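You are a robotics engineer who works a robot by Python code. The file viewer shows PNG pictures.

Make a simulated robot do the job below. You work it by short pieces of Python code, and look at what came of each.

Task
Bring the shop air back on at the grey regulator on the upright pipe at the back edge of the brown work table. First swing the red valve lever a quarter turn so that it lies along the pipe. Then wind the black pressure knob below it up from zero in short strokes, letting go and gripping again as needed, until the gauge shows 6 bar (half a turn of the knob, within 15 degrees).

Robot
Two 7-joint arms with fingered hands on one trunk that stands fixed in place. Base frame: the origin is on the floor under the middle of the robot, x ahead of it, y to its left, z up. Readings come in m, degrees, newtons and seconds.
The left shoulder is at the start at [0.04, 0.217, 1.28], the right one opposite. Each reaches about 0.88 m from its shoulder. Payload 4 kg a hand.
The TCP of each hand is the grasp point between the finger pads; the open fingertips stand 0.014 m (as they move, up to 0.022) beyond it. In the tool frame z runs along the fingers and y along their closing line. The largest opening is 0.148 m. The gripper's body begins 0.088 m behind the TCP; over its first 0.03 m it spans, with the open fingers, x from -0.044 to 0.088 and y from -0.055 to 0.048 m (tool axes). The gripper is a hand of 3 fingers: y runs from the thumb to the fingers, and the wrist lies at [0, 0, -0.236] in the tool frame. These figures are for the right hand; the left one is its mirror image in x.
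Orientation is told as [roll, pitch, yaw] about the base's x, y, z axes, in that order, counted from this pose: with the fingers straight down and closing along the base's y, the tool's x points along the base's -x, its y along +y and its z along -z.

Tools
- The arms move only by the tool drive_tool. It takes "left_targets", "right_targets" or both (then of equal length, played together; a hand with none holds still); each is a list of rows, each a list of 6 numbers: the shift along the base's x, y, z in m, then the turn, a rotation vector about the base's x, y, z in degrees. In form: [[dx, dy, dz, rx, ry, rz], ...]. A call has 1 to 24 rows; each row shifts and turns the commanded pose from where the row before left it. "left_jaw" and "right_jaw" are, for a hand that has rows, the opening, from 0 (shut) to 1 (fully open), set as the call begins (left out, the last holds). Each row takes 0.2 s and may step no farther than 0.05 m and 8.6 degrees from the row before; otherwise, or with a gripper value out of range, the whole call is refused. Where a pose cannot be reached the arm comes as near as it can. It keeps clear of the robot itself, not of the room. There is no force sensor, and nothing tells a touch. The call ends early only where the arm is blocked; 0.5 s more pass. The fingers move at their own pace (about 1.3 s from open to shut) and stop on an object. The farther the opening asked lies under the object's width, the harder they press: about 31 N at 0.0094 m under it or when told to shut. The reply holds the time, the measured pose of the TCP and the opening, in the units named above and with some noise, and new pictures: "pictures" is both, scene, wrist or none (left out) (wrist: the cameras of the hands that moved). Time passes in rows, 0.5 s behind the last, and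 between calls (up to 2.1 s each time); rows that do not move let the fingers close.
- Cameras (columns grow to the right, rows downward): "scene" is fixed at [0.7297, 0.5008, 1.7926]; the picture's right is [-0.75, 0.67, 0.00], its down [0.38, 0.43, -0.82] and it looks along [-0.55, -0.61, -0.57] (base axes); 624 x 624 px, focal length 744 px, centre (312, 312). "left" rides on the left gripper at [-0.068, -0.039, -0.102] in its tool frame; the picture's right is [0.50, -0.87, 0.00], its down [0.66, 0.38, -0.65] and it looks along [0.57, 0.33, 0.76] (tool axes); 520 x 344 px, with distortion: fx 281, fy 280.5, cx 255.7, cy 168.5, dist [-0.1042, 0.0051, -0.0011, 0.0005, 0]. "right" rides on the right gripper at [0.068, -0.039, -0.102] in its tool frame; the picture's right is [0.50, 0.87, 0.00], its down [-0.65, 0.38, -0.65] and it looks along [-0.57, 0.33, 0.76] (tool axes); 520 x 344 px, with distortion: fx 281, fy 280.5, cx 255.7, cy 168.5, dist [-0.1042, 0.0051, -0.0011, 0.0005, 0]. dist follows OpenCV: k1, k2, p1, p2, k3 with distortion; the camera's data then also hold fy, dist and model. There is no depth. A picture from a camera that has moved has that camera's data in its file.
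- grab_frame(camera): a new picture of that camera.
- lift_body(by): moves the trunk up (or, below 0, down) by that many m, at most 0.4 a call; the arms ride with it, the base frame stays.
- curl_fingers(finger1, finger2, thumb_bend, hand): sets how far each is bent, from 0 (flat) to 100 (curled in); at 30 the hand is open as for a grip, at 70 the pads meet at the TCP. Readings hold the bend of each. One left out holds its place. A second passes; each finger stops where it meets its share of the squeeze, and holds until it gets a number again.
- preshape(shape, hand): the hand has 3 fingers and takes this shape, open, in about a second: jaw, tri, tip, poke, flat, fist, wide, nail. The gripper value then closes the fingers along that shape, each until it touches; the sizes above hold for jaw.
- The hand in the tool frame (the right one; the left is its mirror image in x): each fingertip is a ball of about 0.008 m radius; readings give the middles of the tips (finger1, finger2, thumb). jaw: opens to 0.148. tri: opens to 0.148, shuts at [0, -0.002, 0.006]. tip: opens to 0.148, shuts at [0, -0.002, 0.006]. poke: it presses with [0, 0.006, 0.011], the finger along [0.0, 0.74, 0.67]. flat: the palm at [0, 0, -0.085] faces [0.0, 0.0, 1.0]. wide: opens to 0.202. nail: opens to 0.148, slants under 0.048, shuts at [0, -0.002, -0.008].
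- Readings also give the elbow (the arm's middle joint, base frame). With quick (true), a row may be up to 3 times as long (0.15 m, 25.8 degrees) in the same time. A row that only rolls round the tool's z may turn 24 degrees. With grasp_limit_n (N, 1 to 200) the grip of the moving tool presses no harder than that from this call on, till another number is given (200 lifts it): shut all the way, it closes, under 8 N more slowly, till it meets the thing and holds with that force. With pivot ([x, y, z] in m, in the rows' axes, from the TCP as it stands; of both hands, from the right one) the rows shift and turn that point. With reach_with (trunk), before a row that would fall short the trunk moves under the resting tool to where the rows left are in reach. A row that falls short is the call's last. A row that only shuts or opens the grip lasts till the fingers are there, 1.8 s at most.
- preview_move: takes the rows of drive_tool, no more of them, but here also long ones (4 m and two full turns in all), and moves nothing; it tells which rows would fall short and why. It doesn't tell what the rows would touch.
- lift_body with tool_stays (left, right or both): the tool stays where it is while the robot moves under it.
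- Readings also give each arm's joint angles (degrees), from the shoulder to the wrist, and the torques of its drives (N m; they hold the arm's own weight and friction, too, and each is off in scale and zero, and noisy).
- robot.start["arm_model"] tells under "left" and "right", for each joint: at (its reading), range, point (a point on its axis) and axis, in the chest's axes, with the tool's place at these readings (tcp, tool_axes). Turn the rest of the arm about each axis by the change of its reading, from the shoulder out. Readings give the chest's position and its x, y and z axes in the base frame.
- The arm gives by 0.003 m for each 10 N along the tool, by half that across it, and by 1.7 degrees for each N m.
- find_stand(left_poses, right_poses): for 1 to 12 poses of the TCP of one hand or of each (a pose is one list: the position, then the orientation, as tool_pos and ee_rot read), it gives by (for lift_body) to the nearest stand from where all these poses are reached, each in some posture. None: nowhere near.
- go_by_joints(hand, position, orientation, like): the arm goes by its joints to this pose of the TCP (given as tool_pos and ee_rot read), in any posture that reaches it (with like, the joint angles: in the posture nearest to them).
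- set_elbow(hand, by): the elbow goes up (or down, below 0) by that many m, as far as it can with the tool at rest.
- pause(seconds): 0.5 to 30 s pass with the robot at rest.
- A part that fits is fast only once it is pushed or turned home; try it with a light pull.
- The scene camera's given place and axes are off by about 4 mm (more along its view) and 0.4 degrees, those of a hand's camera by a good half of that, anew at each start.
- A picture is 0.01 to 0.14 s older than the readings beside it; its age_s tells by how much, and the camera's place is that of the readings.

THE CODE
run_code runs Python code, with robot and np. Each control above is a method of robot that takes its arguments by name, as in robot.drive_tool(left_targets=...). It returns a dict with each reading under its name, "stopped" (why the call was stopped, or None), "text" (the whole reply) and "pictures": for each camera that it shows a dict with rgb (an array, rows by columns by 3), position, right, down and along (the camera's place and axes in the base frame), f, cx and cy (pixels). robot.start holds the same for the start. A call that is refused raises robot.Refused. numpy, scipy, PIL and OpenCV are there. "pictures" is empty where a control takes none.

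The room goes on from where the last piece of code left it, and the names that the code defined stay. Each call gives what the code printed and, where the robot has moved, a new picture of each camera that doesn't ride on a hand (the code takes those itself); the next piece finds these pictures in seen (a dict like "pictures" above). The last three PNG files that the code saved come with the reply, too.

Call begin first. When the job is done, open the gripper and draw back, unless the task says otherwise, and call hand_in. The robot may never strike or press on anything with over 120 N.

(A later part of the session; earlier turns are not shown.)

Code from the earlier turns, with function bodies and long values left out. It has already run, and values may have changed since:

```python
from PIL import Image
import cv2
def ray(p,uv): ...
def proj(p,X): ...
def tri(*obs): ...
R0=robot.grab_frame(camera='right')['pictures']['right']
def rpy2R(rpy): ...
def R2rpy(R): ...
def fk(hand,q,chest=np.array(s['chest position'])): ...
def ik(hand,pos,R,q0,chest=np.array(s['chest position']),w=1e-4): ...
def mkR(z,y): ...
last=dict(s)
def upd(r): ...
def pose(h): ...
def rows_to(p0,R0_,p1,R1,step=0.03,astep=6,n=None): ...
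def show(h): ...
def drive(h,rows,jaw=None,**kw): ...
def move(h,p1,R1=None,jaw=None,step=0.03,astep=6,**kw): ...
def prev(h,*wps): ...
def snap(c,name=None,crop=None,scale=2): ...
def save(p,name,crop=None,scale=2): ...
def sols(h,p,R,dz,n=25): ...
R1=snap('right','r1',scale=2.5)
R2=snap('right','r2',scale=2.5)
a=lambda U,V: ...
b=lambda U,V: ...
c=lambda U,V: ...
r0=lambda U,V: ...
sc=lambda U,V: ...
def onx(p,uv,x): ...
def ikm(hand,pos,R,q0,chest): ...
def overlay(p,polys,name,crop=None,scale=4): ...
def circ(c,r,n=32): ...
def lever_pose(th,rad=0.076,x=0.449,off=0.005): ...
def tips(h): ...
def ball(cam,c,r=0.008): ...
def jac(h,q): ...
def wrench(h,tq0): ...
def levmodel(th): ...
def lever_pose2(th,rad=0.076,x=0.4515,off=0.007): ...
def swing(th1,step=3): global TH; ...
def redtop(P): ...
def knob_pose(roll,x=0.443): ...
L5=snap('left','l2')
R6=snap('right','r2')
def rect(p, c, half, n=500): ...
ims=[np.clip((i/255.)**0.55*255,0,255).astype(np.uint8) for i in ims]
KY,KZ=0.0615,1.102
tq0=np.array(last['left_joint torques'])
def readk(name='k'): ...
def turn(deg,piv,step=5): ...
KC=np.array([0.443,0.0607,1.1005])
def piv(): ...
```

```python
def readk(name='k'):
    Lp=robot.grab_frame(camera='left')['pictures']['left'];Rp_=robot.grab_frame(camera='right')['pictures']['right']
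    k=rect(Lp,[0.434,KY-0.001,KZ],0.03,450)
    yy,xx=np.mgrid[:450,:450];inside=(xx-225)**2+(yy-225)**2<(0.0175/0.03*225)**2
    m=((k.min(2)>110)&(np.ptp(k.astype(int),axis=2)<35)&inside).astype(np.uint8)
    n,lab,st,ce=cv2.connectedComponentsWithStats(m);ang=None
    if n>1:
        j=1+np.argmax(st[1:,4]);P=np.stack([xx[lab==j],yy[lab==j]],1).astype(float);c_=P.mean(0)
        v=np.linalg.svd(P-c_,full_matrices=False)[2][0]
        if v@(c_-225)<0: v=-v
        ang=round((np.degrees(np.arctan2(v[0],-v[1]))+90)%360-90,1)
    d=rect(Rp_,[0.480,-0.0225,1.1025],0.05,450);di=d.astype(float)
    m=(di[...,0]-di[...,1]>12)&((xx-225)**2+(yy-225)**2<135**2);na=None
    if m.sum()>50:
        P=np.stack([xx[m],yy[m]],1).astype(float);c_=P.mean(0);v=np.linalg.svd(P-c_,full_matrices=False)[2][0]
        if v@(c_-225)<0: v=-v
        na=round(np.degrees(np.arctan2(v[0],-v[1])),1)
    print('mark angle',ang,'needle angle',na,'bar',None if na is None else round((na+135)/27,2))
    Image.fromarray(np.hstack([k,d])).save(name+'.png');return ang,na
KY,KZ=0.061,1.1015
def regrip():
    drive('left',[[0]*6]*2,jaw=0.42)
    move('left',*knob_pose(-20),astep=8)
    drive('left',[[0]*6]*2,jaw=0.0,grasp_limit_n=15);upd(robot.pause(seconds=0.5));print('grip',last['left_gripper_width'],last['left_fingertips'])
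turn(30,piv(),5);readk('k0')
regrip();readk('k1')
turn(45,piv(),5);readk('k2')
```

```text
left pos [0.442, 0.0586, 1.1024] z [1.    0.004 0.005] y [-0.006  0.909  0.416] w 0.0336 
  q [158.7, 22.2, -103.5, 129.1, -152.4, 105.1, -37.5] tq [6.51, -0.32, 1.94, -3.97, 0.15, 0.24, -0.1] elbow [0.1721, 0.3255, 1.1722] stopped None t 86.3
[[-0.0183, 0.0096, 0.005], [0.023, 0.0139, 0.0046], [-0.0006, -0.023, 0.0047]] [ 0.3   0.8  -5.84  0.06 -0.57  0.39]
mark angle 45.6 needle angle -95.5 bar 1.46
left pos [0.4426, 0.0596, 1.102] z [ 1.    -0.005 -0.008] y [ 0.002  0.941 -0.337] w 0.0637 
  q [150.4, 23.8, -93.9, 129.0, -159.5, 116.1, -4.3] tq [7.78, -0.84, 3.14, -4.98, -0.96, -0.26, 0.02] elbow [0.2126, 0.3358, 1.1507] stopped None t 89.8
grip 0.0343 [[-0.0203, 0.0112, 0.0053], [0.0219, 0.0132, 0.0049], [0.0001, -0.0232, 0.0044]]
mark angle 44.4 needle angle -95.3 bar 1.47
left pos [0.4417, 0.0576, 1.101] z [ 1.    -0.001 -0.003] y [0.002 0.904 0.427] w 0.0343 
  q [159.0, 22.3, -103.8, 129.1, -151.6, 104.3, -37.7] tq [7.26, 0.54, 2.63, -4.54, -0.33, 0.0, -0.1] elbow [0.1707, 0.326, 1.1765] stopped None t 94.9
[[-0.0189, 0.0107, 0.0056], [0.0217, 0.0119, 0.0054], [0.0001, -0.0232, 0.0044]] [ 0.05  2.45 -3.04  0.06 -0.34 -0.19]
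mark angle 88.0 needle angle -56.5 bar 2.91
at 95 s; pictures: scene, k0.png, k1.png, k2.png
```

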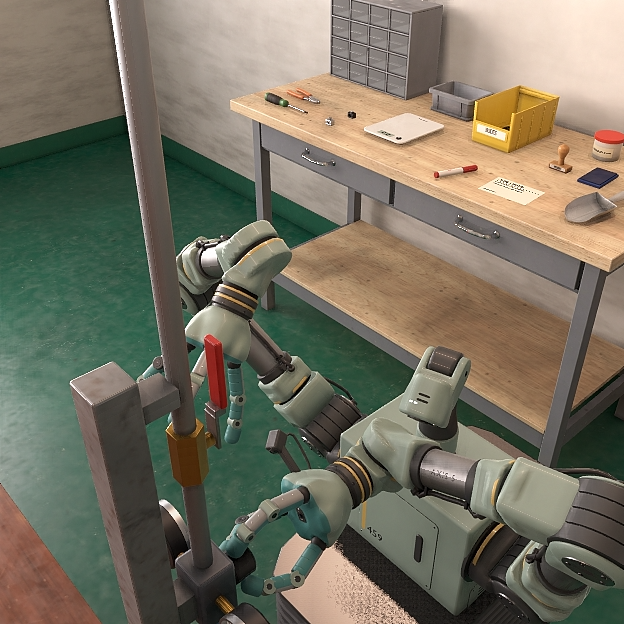

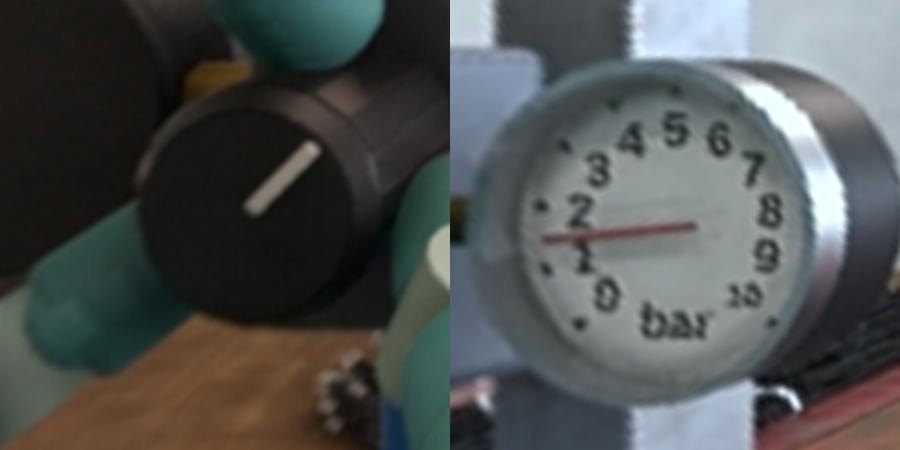

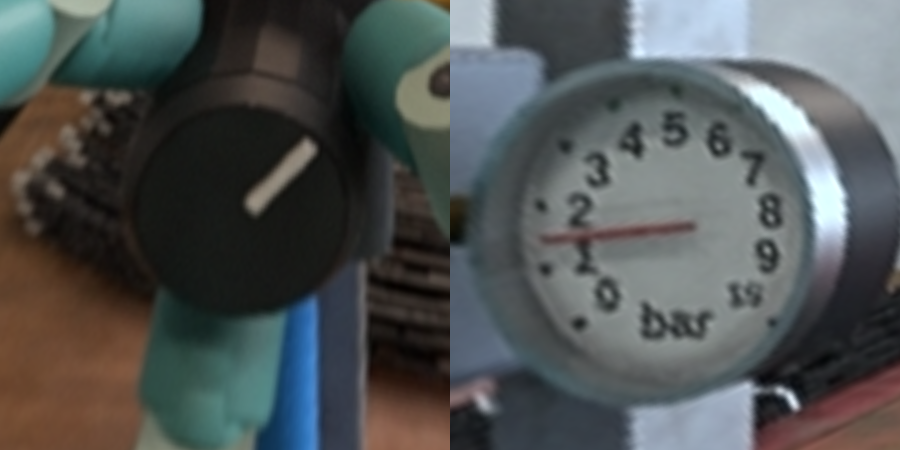

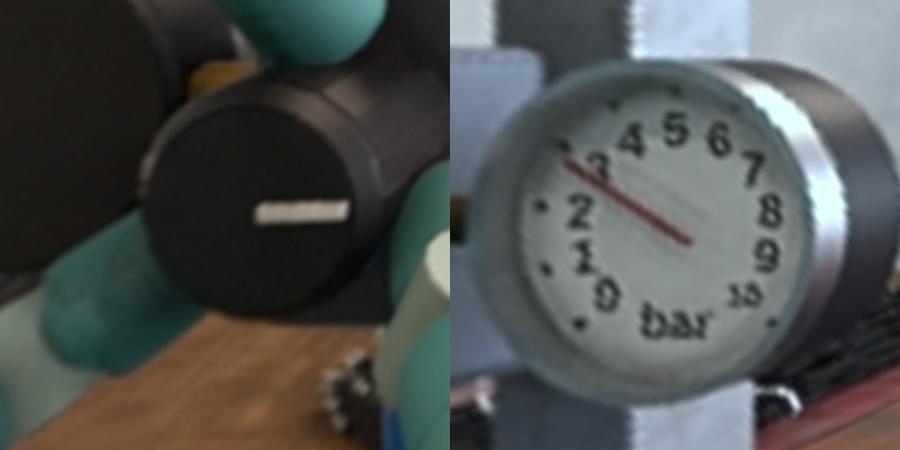

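```python
regrip()
turn(47,piv(),5);ang,na=readk('k0')
regrip();ang,na=readk('k1')
if ang is not None and 125<ang<145:
    turn(177-ang,piv(),5);ang,na=readk('k2')
```

```text
left pos [0.4427, 0.06, 1.1003] z [ 1.     0.003 -0.005] y [-0.004  0.94  -0.342] w 0.063 
  q [150.8, 23.6, -94.5, 129.5, -159.6, 116.3, -3.1] tq [7.74, -0.29, 3.36, -4.99, -0.94, -0.34, 0.0] elbow [0.2107, 0.336, 1.1558] stopped None t 98.3
grip 0.0332 [[-0.0211, 0.0119, 0.0071], [0.0201, 0.0124, 0.0042], [0.0008, -0.0239, 0.0063]]
left pos [0.443, 0.0599, 1.1002] z [ 1.  0. -0.] y [0.    0.892 0.452] w 0.033 
  q [159.0, 22.3, -104.1, 129.8, -152.1, 104.6, -38.9] tq [7.46, 0.61, 2.49, -5.18, -0.61, 0.05, -0.06] elbow [0.1717, 0.3279, 1.1762] stopped None t 103.3
[[-0.0201, 0.0115, 0.005], [0.0193, 0.0113, 0.0057], [-0.0002, -0.0236, 0.0051]] [ 1.5   1.68 -2.    0.02 -0.45  0.11]
mark angle 134.1 needle angle -16.0 bar 4.41
left pos [0.443, 0.06, 1.1005] z [1.    0.    0.001] y [ 0.     0.938 -0.345] w 0.063 
  q [150.5, 23.6, -94.3, 129.5, -160.4, 116.9, -3.4] tq [7.85, -0.52, 3.6, -4.65, -0.99, -0.21, 0.01] elbow [0.2119, 0.3329, 1.1544] stopped None t 106.6
grip 0.0346 [[-0.0187, 0.0104, 0.0047], [0.0211, 0.0127, 0.0057], [0.0005, -0.0231, 0.0058]]
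mark angle 133.8 needle angle -16.2 bar 4.4
left pos [0.4431, 0.0601, 1.1014] z [1.    0.01  0.001] y [-0.01   0.923  0.384] w 0.0346 
  q [158.7, 22.0, -103.6, 129.2, -152.3, 105.5, -35.4] tq [8.18, -0.7, 3.22, -4.65, -0.84, -0.27, -0.04] elbow [0.1729, 0.3256, 1.1752] stopped None t 111.9
[[-0.0187, 0.0104, 0.0047], [0.0219, 0.0122, 0.0047], [0.0005, -0.0231, 0.0058]] [-0.51 -1.17 -3.22  0.   -0.86  0.43]
mark angle 174.8 needle angle 21.1 bar 5.78
at 112 s; pictures: scene, k0.png, k1.png, k2.png
```

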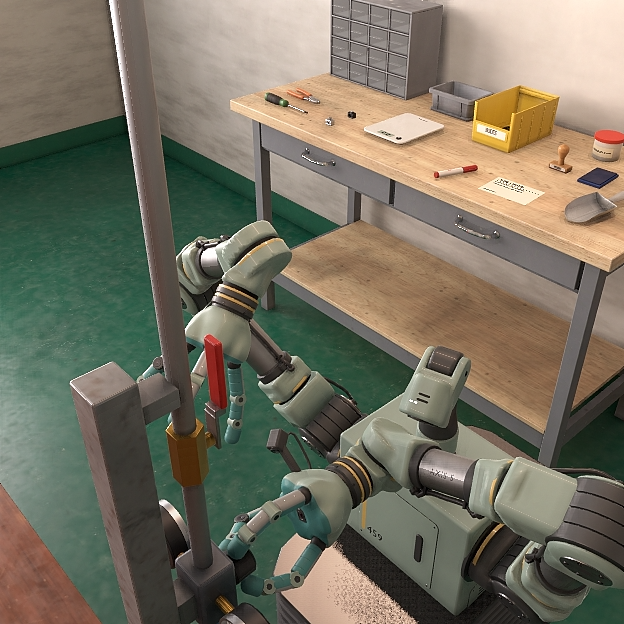

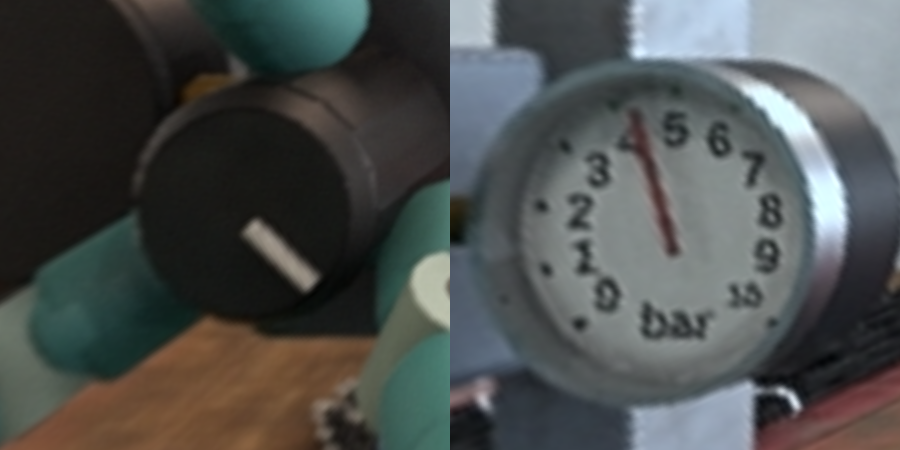

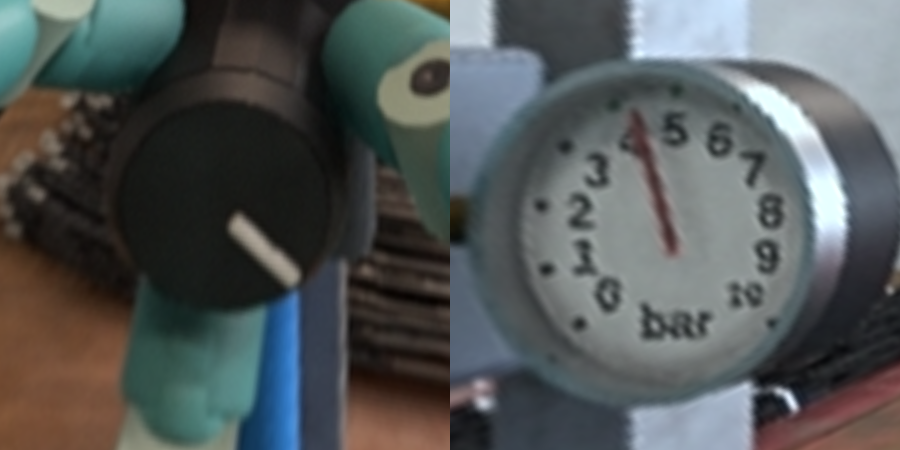

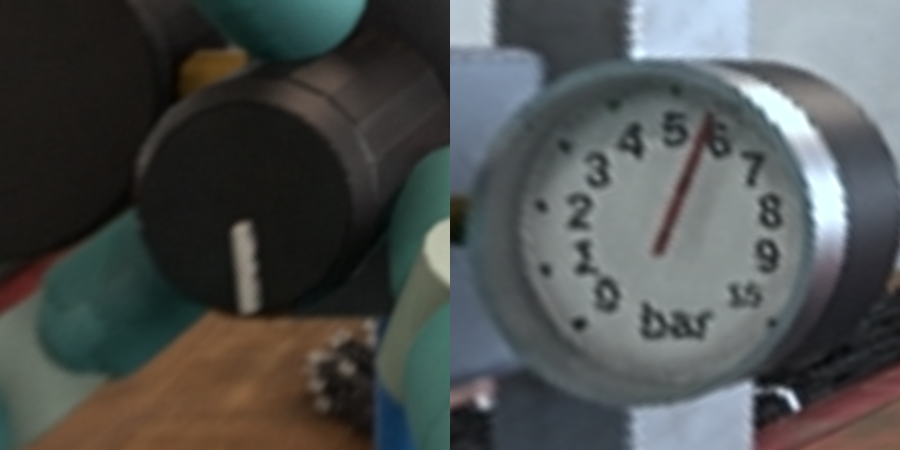

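```python
turn(5.8,piv(),3);readk('k0')
drive('left',[[0]*6]*2,jaw=0.45)
p,R=pose('left');move('left',[0.395,p[1],p[2]],step=0.012)
move('left',*knob_pose(-20,0.395),astep=8)
readk('k1')
L8=snap('left','l2')
```

```text
left pos [0.443, 0.0599, 1.1011] z [1.    0.006 0.003] y [-0.007  0.879  0.477] w 0.0346 
  q [159.7, 21.7, -104.9, 129.4, -151.6, 103.9, -39.7] tq [7.49, -1.2, 3.34, -3.76, -0.46, -0.29, -0.08] elbow [0.1696, 0.3268, 1.1772] stopped None t 113.0
[[-0.0187, 0.0104, 0.0047], [0.0219, 0.0122, 0.0047], [0.0005, -0.0231, 0.0058]] [-1.96 -1.45 -5.43  0.04 -0.92  0.39]
mark angle 179.7 needle angle 26.9 bar 6.0
left pos [0.3953, 0.0603, 1.1023] z [1.    0.006 0.004] y [-0.007  0.877  0.48 ] w 0.0665 
  q [164.7, 21.6, -100.8, 133.8, -146.2, 107.7, -39.1] tq [5.66, -0.31, 2.24, -4.97, -0.81, -0.02, 0.03] elbow [0.1381, 0.3239, 1.1872] stopped None t 116.2
left pos [0.3959, 0.0604, 1.0999] z [ 1.    -0.    -0.001] y [-0.    0.94 -0.34] w 0.0665 
  q [155.6, 22.9, -90.7, 134.0, -155.2, 121.4, -2.2] tq [6.18, -0.53, 2.66, -4.97, -0.91, -0.22, -0.01] elbow [0.1846, 0.3314, 1.1677] stopped None t 118.4
mark angle 179.6 needle angle 26.9 bar 6.0
at 118 s; pictures: scene, k0.png, k1.png, l2.png
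```

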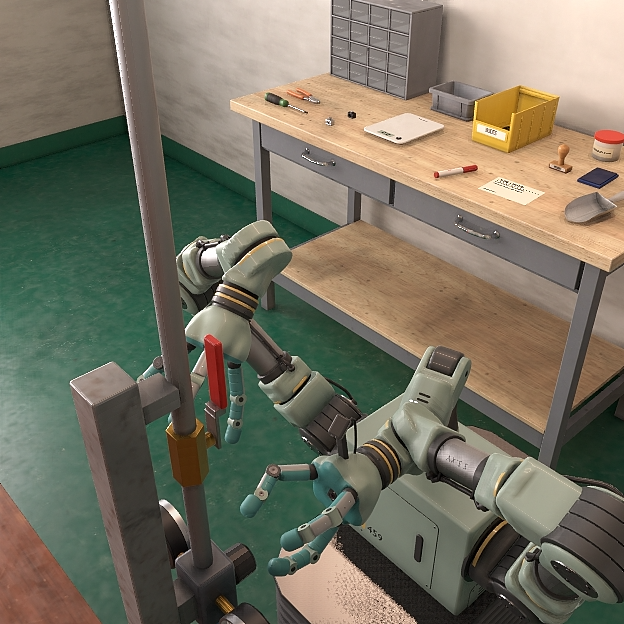

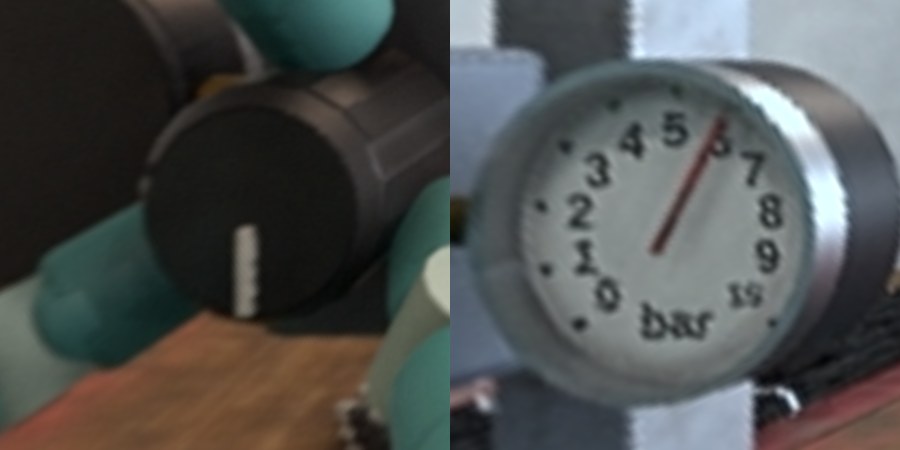

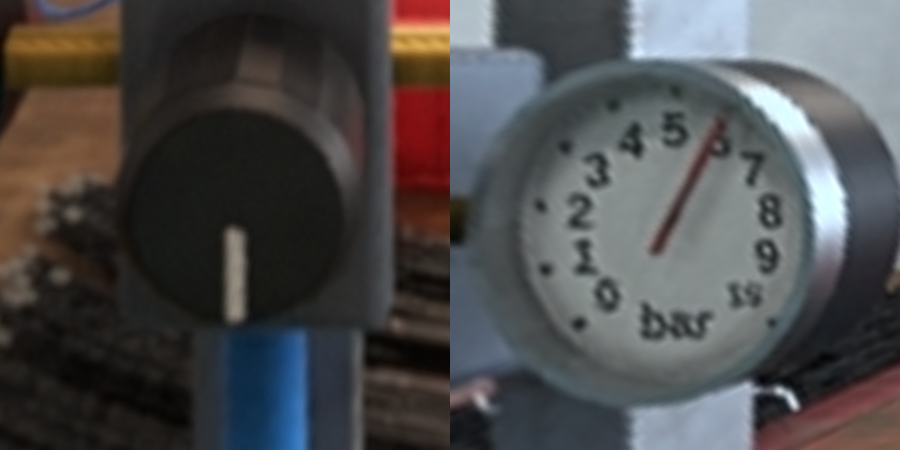

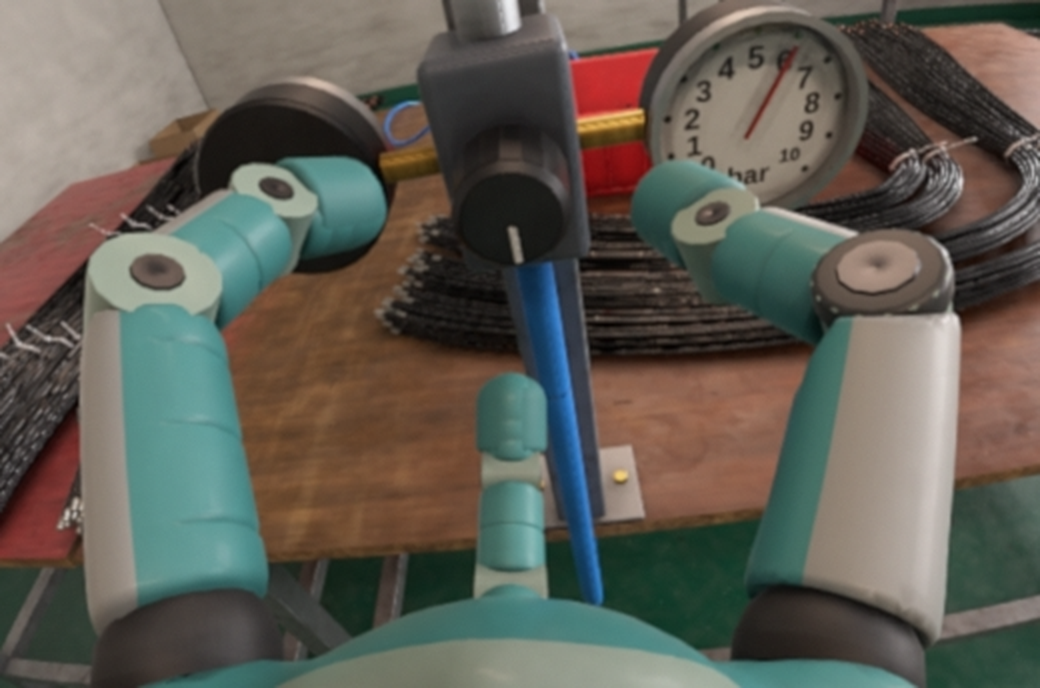

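```python
R=pose('left')[1]
r=prev('left',([0.38,0.12,1.20],R),([0.33,0.22,1.27],R))
if 'every row' in r['text']:
    move('left',[0.38,0.12,1.20]);move('left',[0.33,0.22,1.27],jaw=1.0)
move('right',[0.33,-0.17,1.15])
upd(robot.pause(seconds=3))
Rf=snap('right','r2',scale=2.5);S=snap('scene','sc',(120,300,360,624),3);print(redtop(S))
Image.fromarray(np.hstack([rect(Rf,[0.434,KY,KZ],0.03,450),rect(Rf,[0.480,-0.0225,1.1025],0.05,450)])).save('k.png')
```

```text
every row is in reach
left fingertips at the last pose, as now bent (base frame): [[0.335, 0.252, 1.297], [0.335, 0.226, 1.23], [0.334, 0.181, 1.285]]
left pos [0.3793, 0.12, 1.2009] z [ 1.    -0.    -0.002] y [-0.    0.94 -0.34] w 0.0665 
  q [160.6, 34.1, -85.7, 121.0, -144.3, 112.9, -21.0] tq [5.17, -2.58, 2.24, -5.67, -1.01, -0.58, -0.02] elbow [0.1425, 0.3958, 1.1547] stopped None t 119.7
left pos [0.3287, 0.2213, 1.2691] z [ 1.    -0.    -0.001] y [-0.     0.94  -0.342] w 0.1469 
  q [164.4, 45.4, -77.6, 110.7, -138.7, 116.3, -45.1] tq [3.34, -5.97, 1.27, -4.46, -0.9, -0.64, 0.05] elbow [0.1077, 0.455, 1.1203] stopped None t 121.4
right pos [0.3296, -0.1685, 1.1485] z [ 0.716  0.188 -0.672] y [-0.256  0.967 -0.002] w 0.1479 
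  q [158.6, 40.2, -79.5, 98.2, -108.7, 126.4, 100.0] tq [6.4, -5.88, 1.37, -4.86, -0.58, -0.48, -0.06] elbow [0.1421, -0.4302, 1.1288] stopped None t 122.5
(np.float64(211.46), np.float64(341.02), np.int64(136))
at 125 s; pictures: scene, r2.png, sc.png, k.png
```

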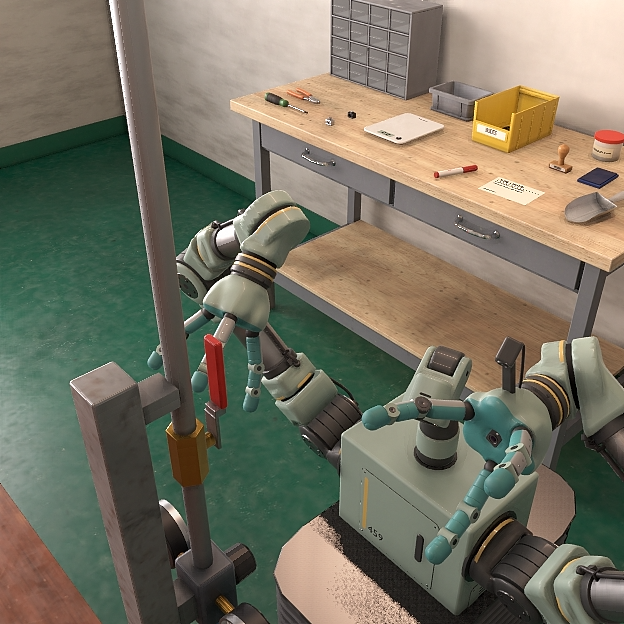

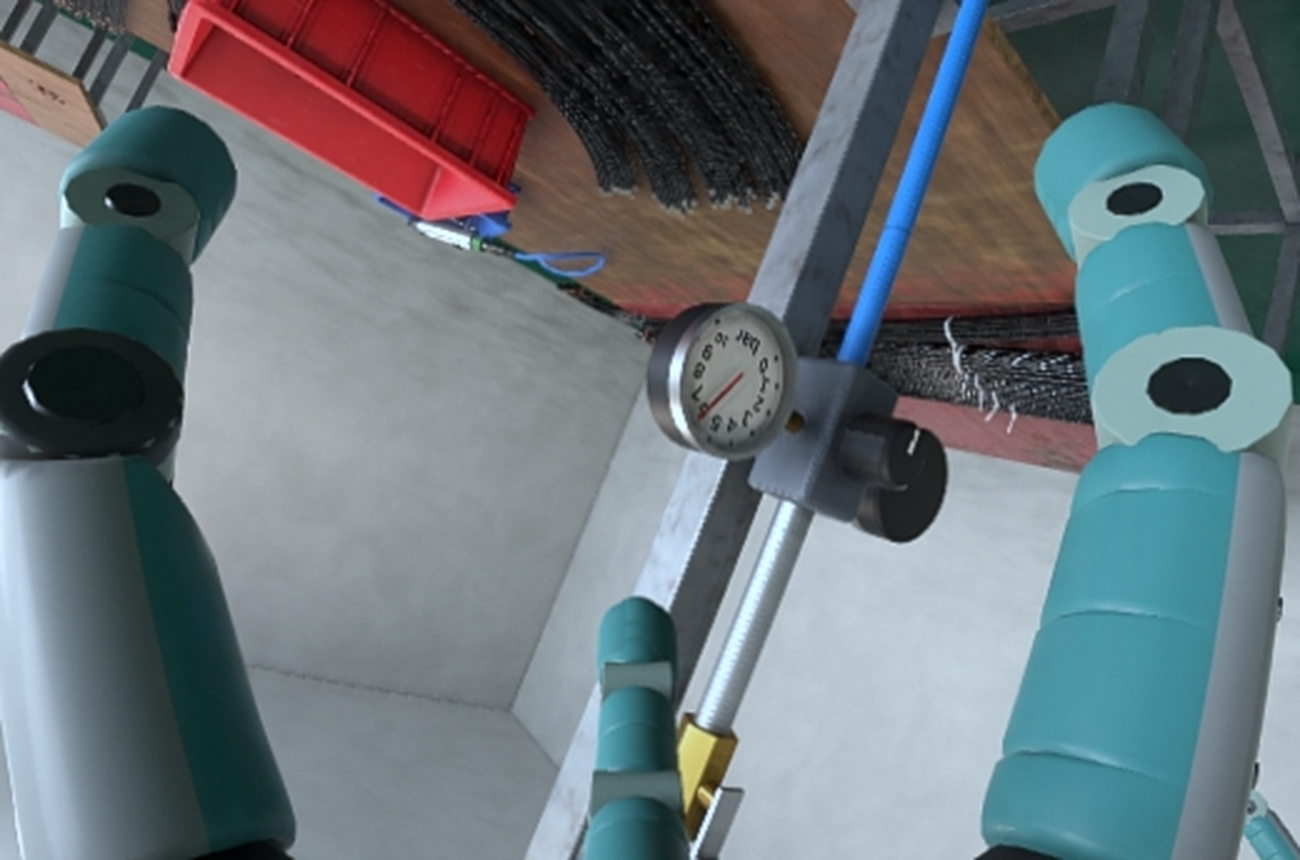

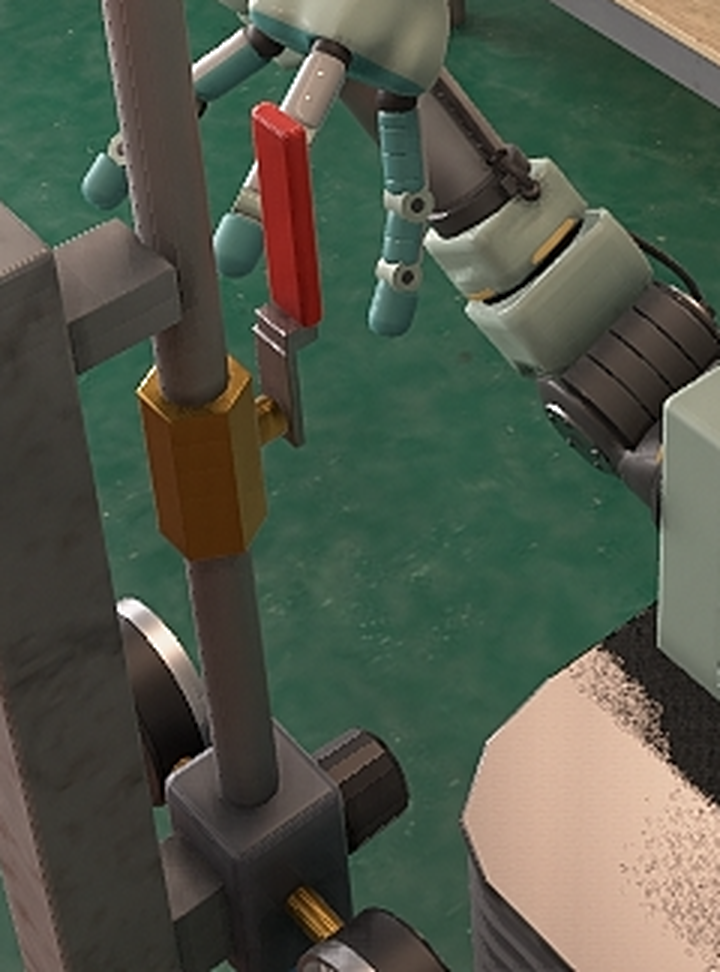

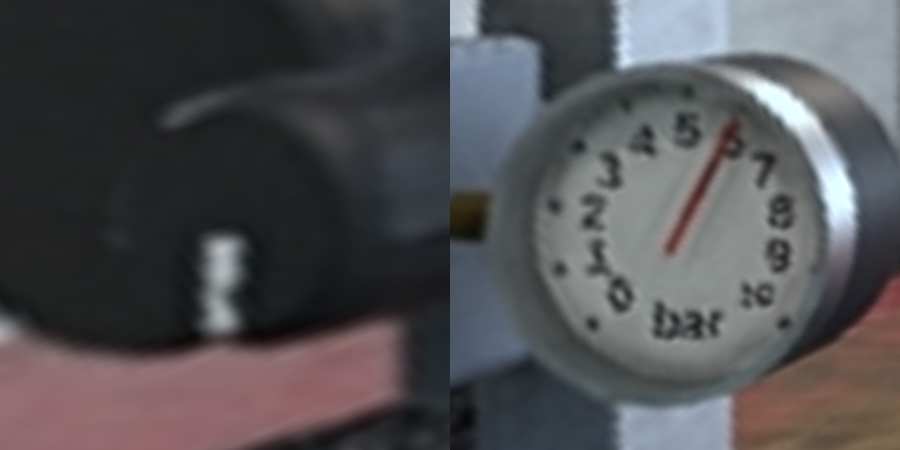

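Request:
hand_in()

```text
Handed in.
```

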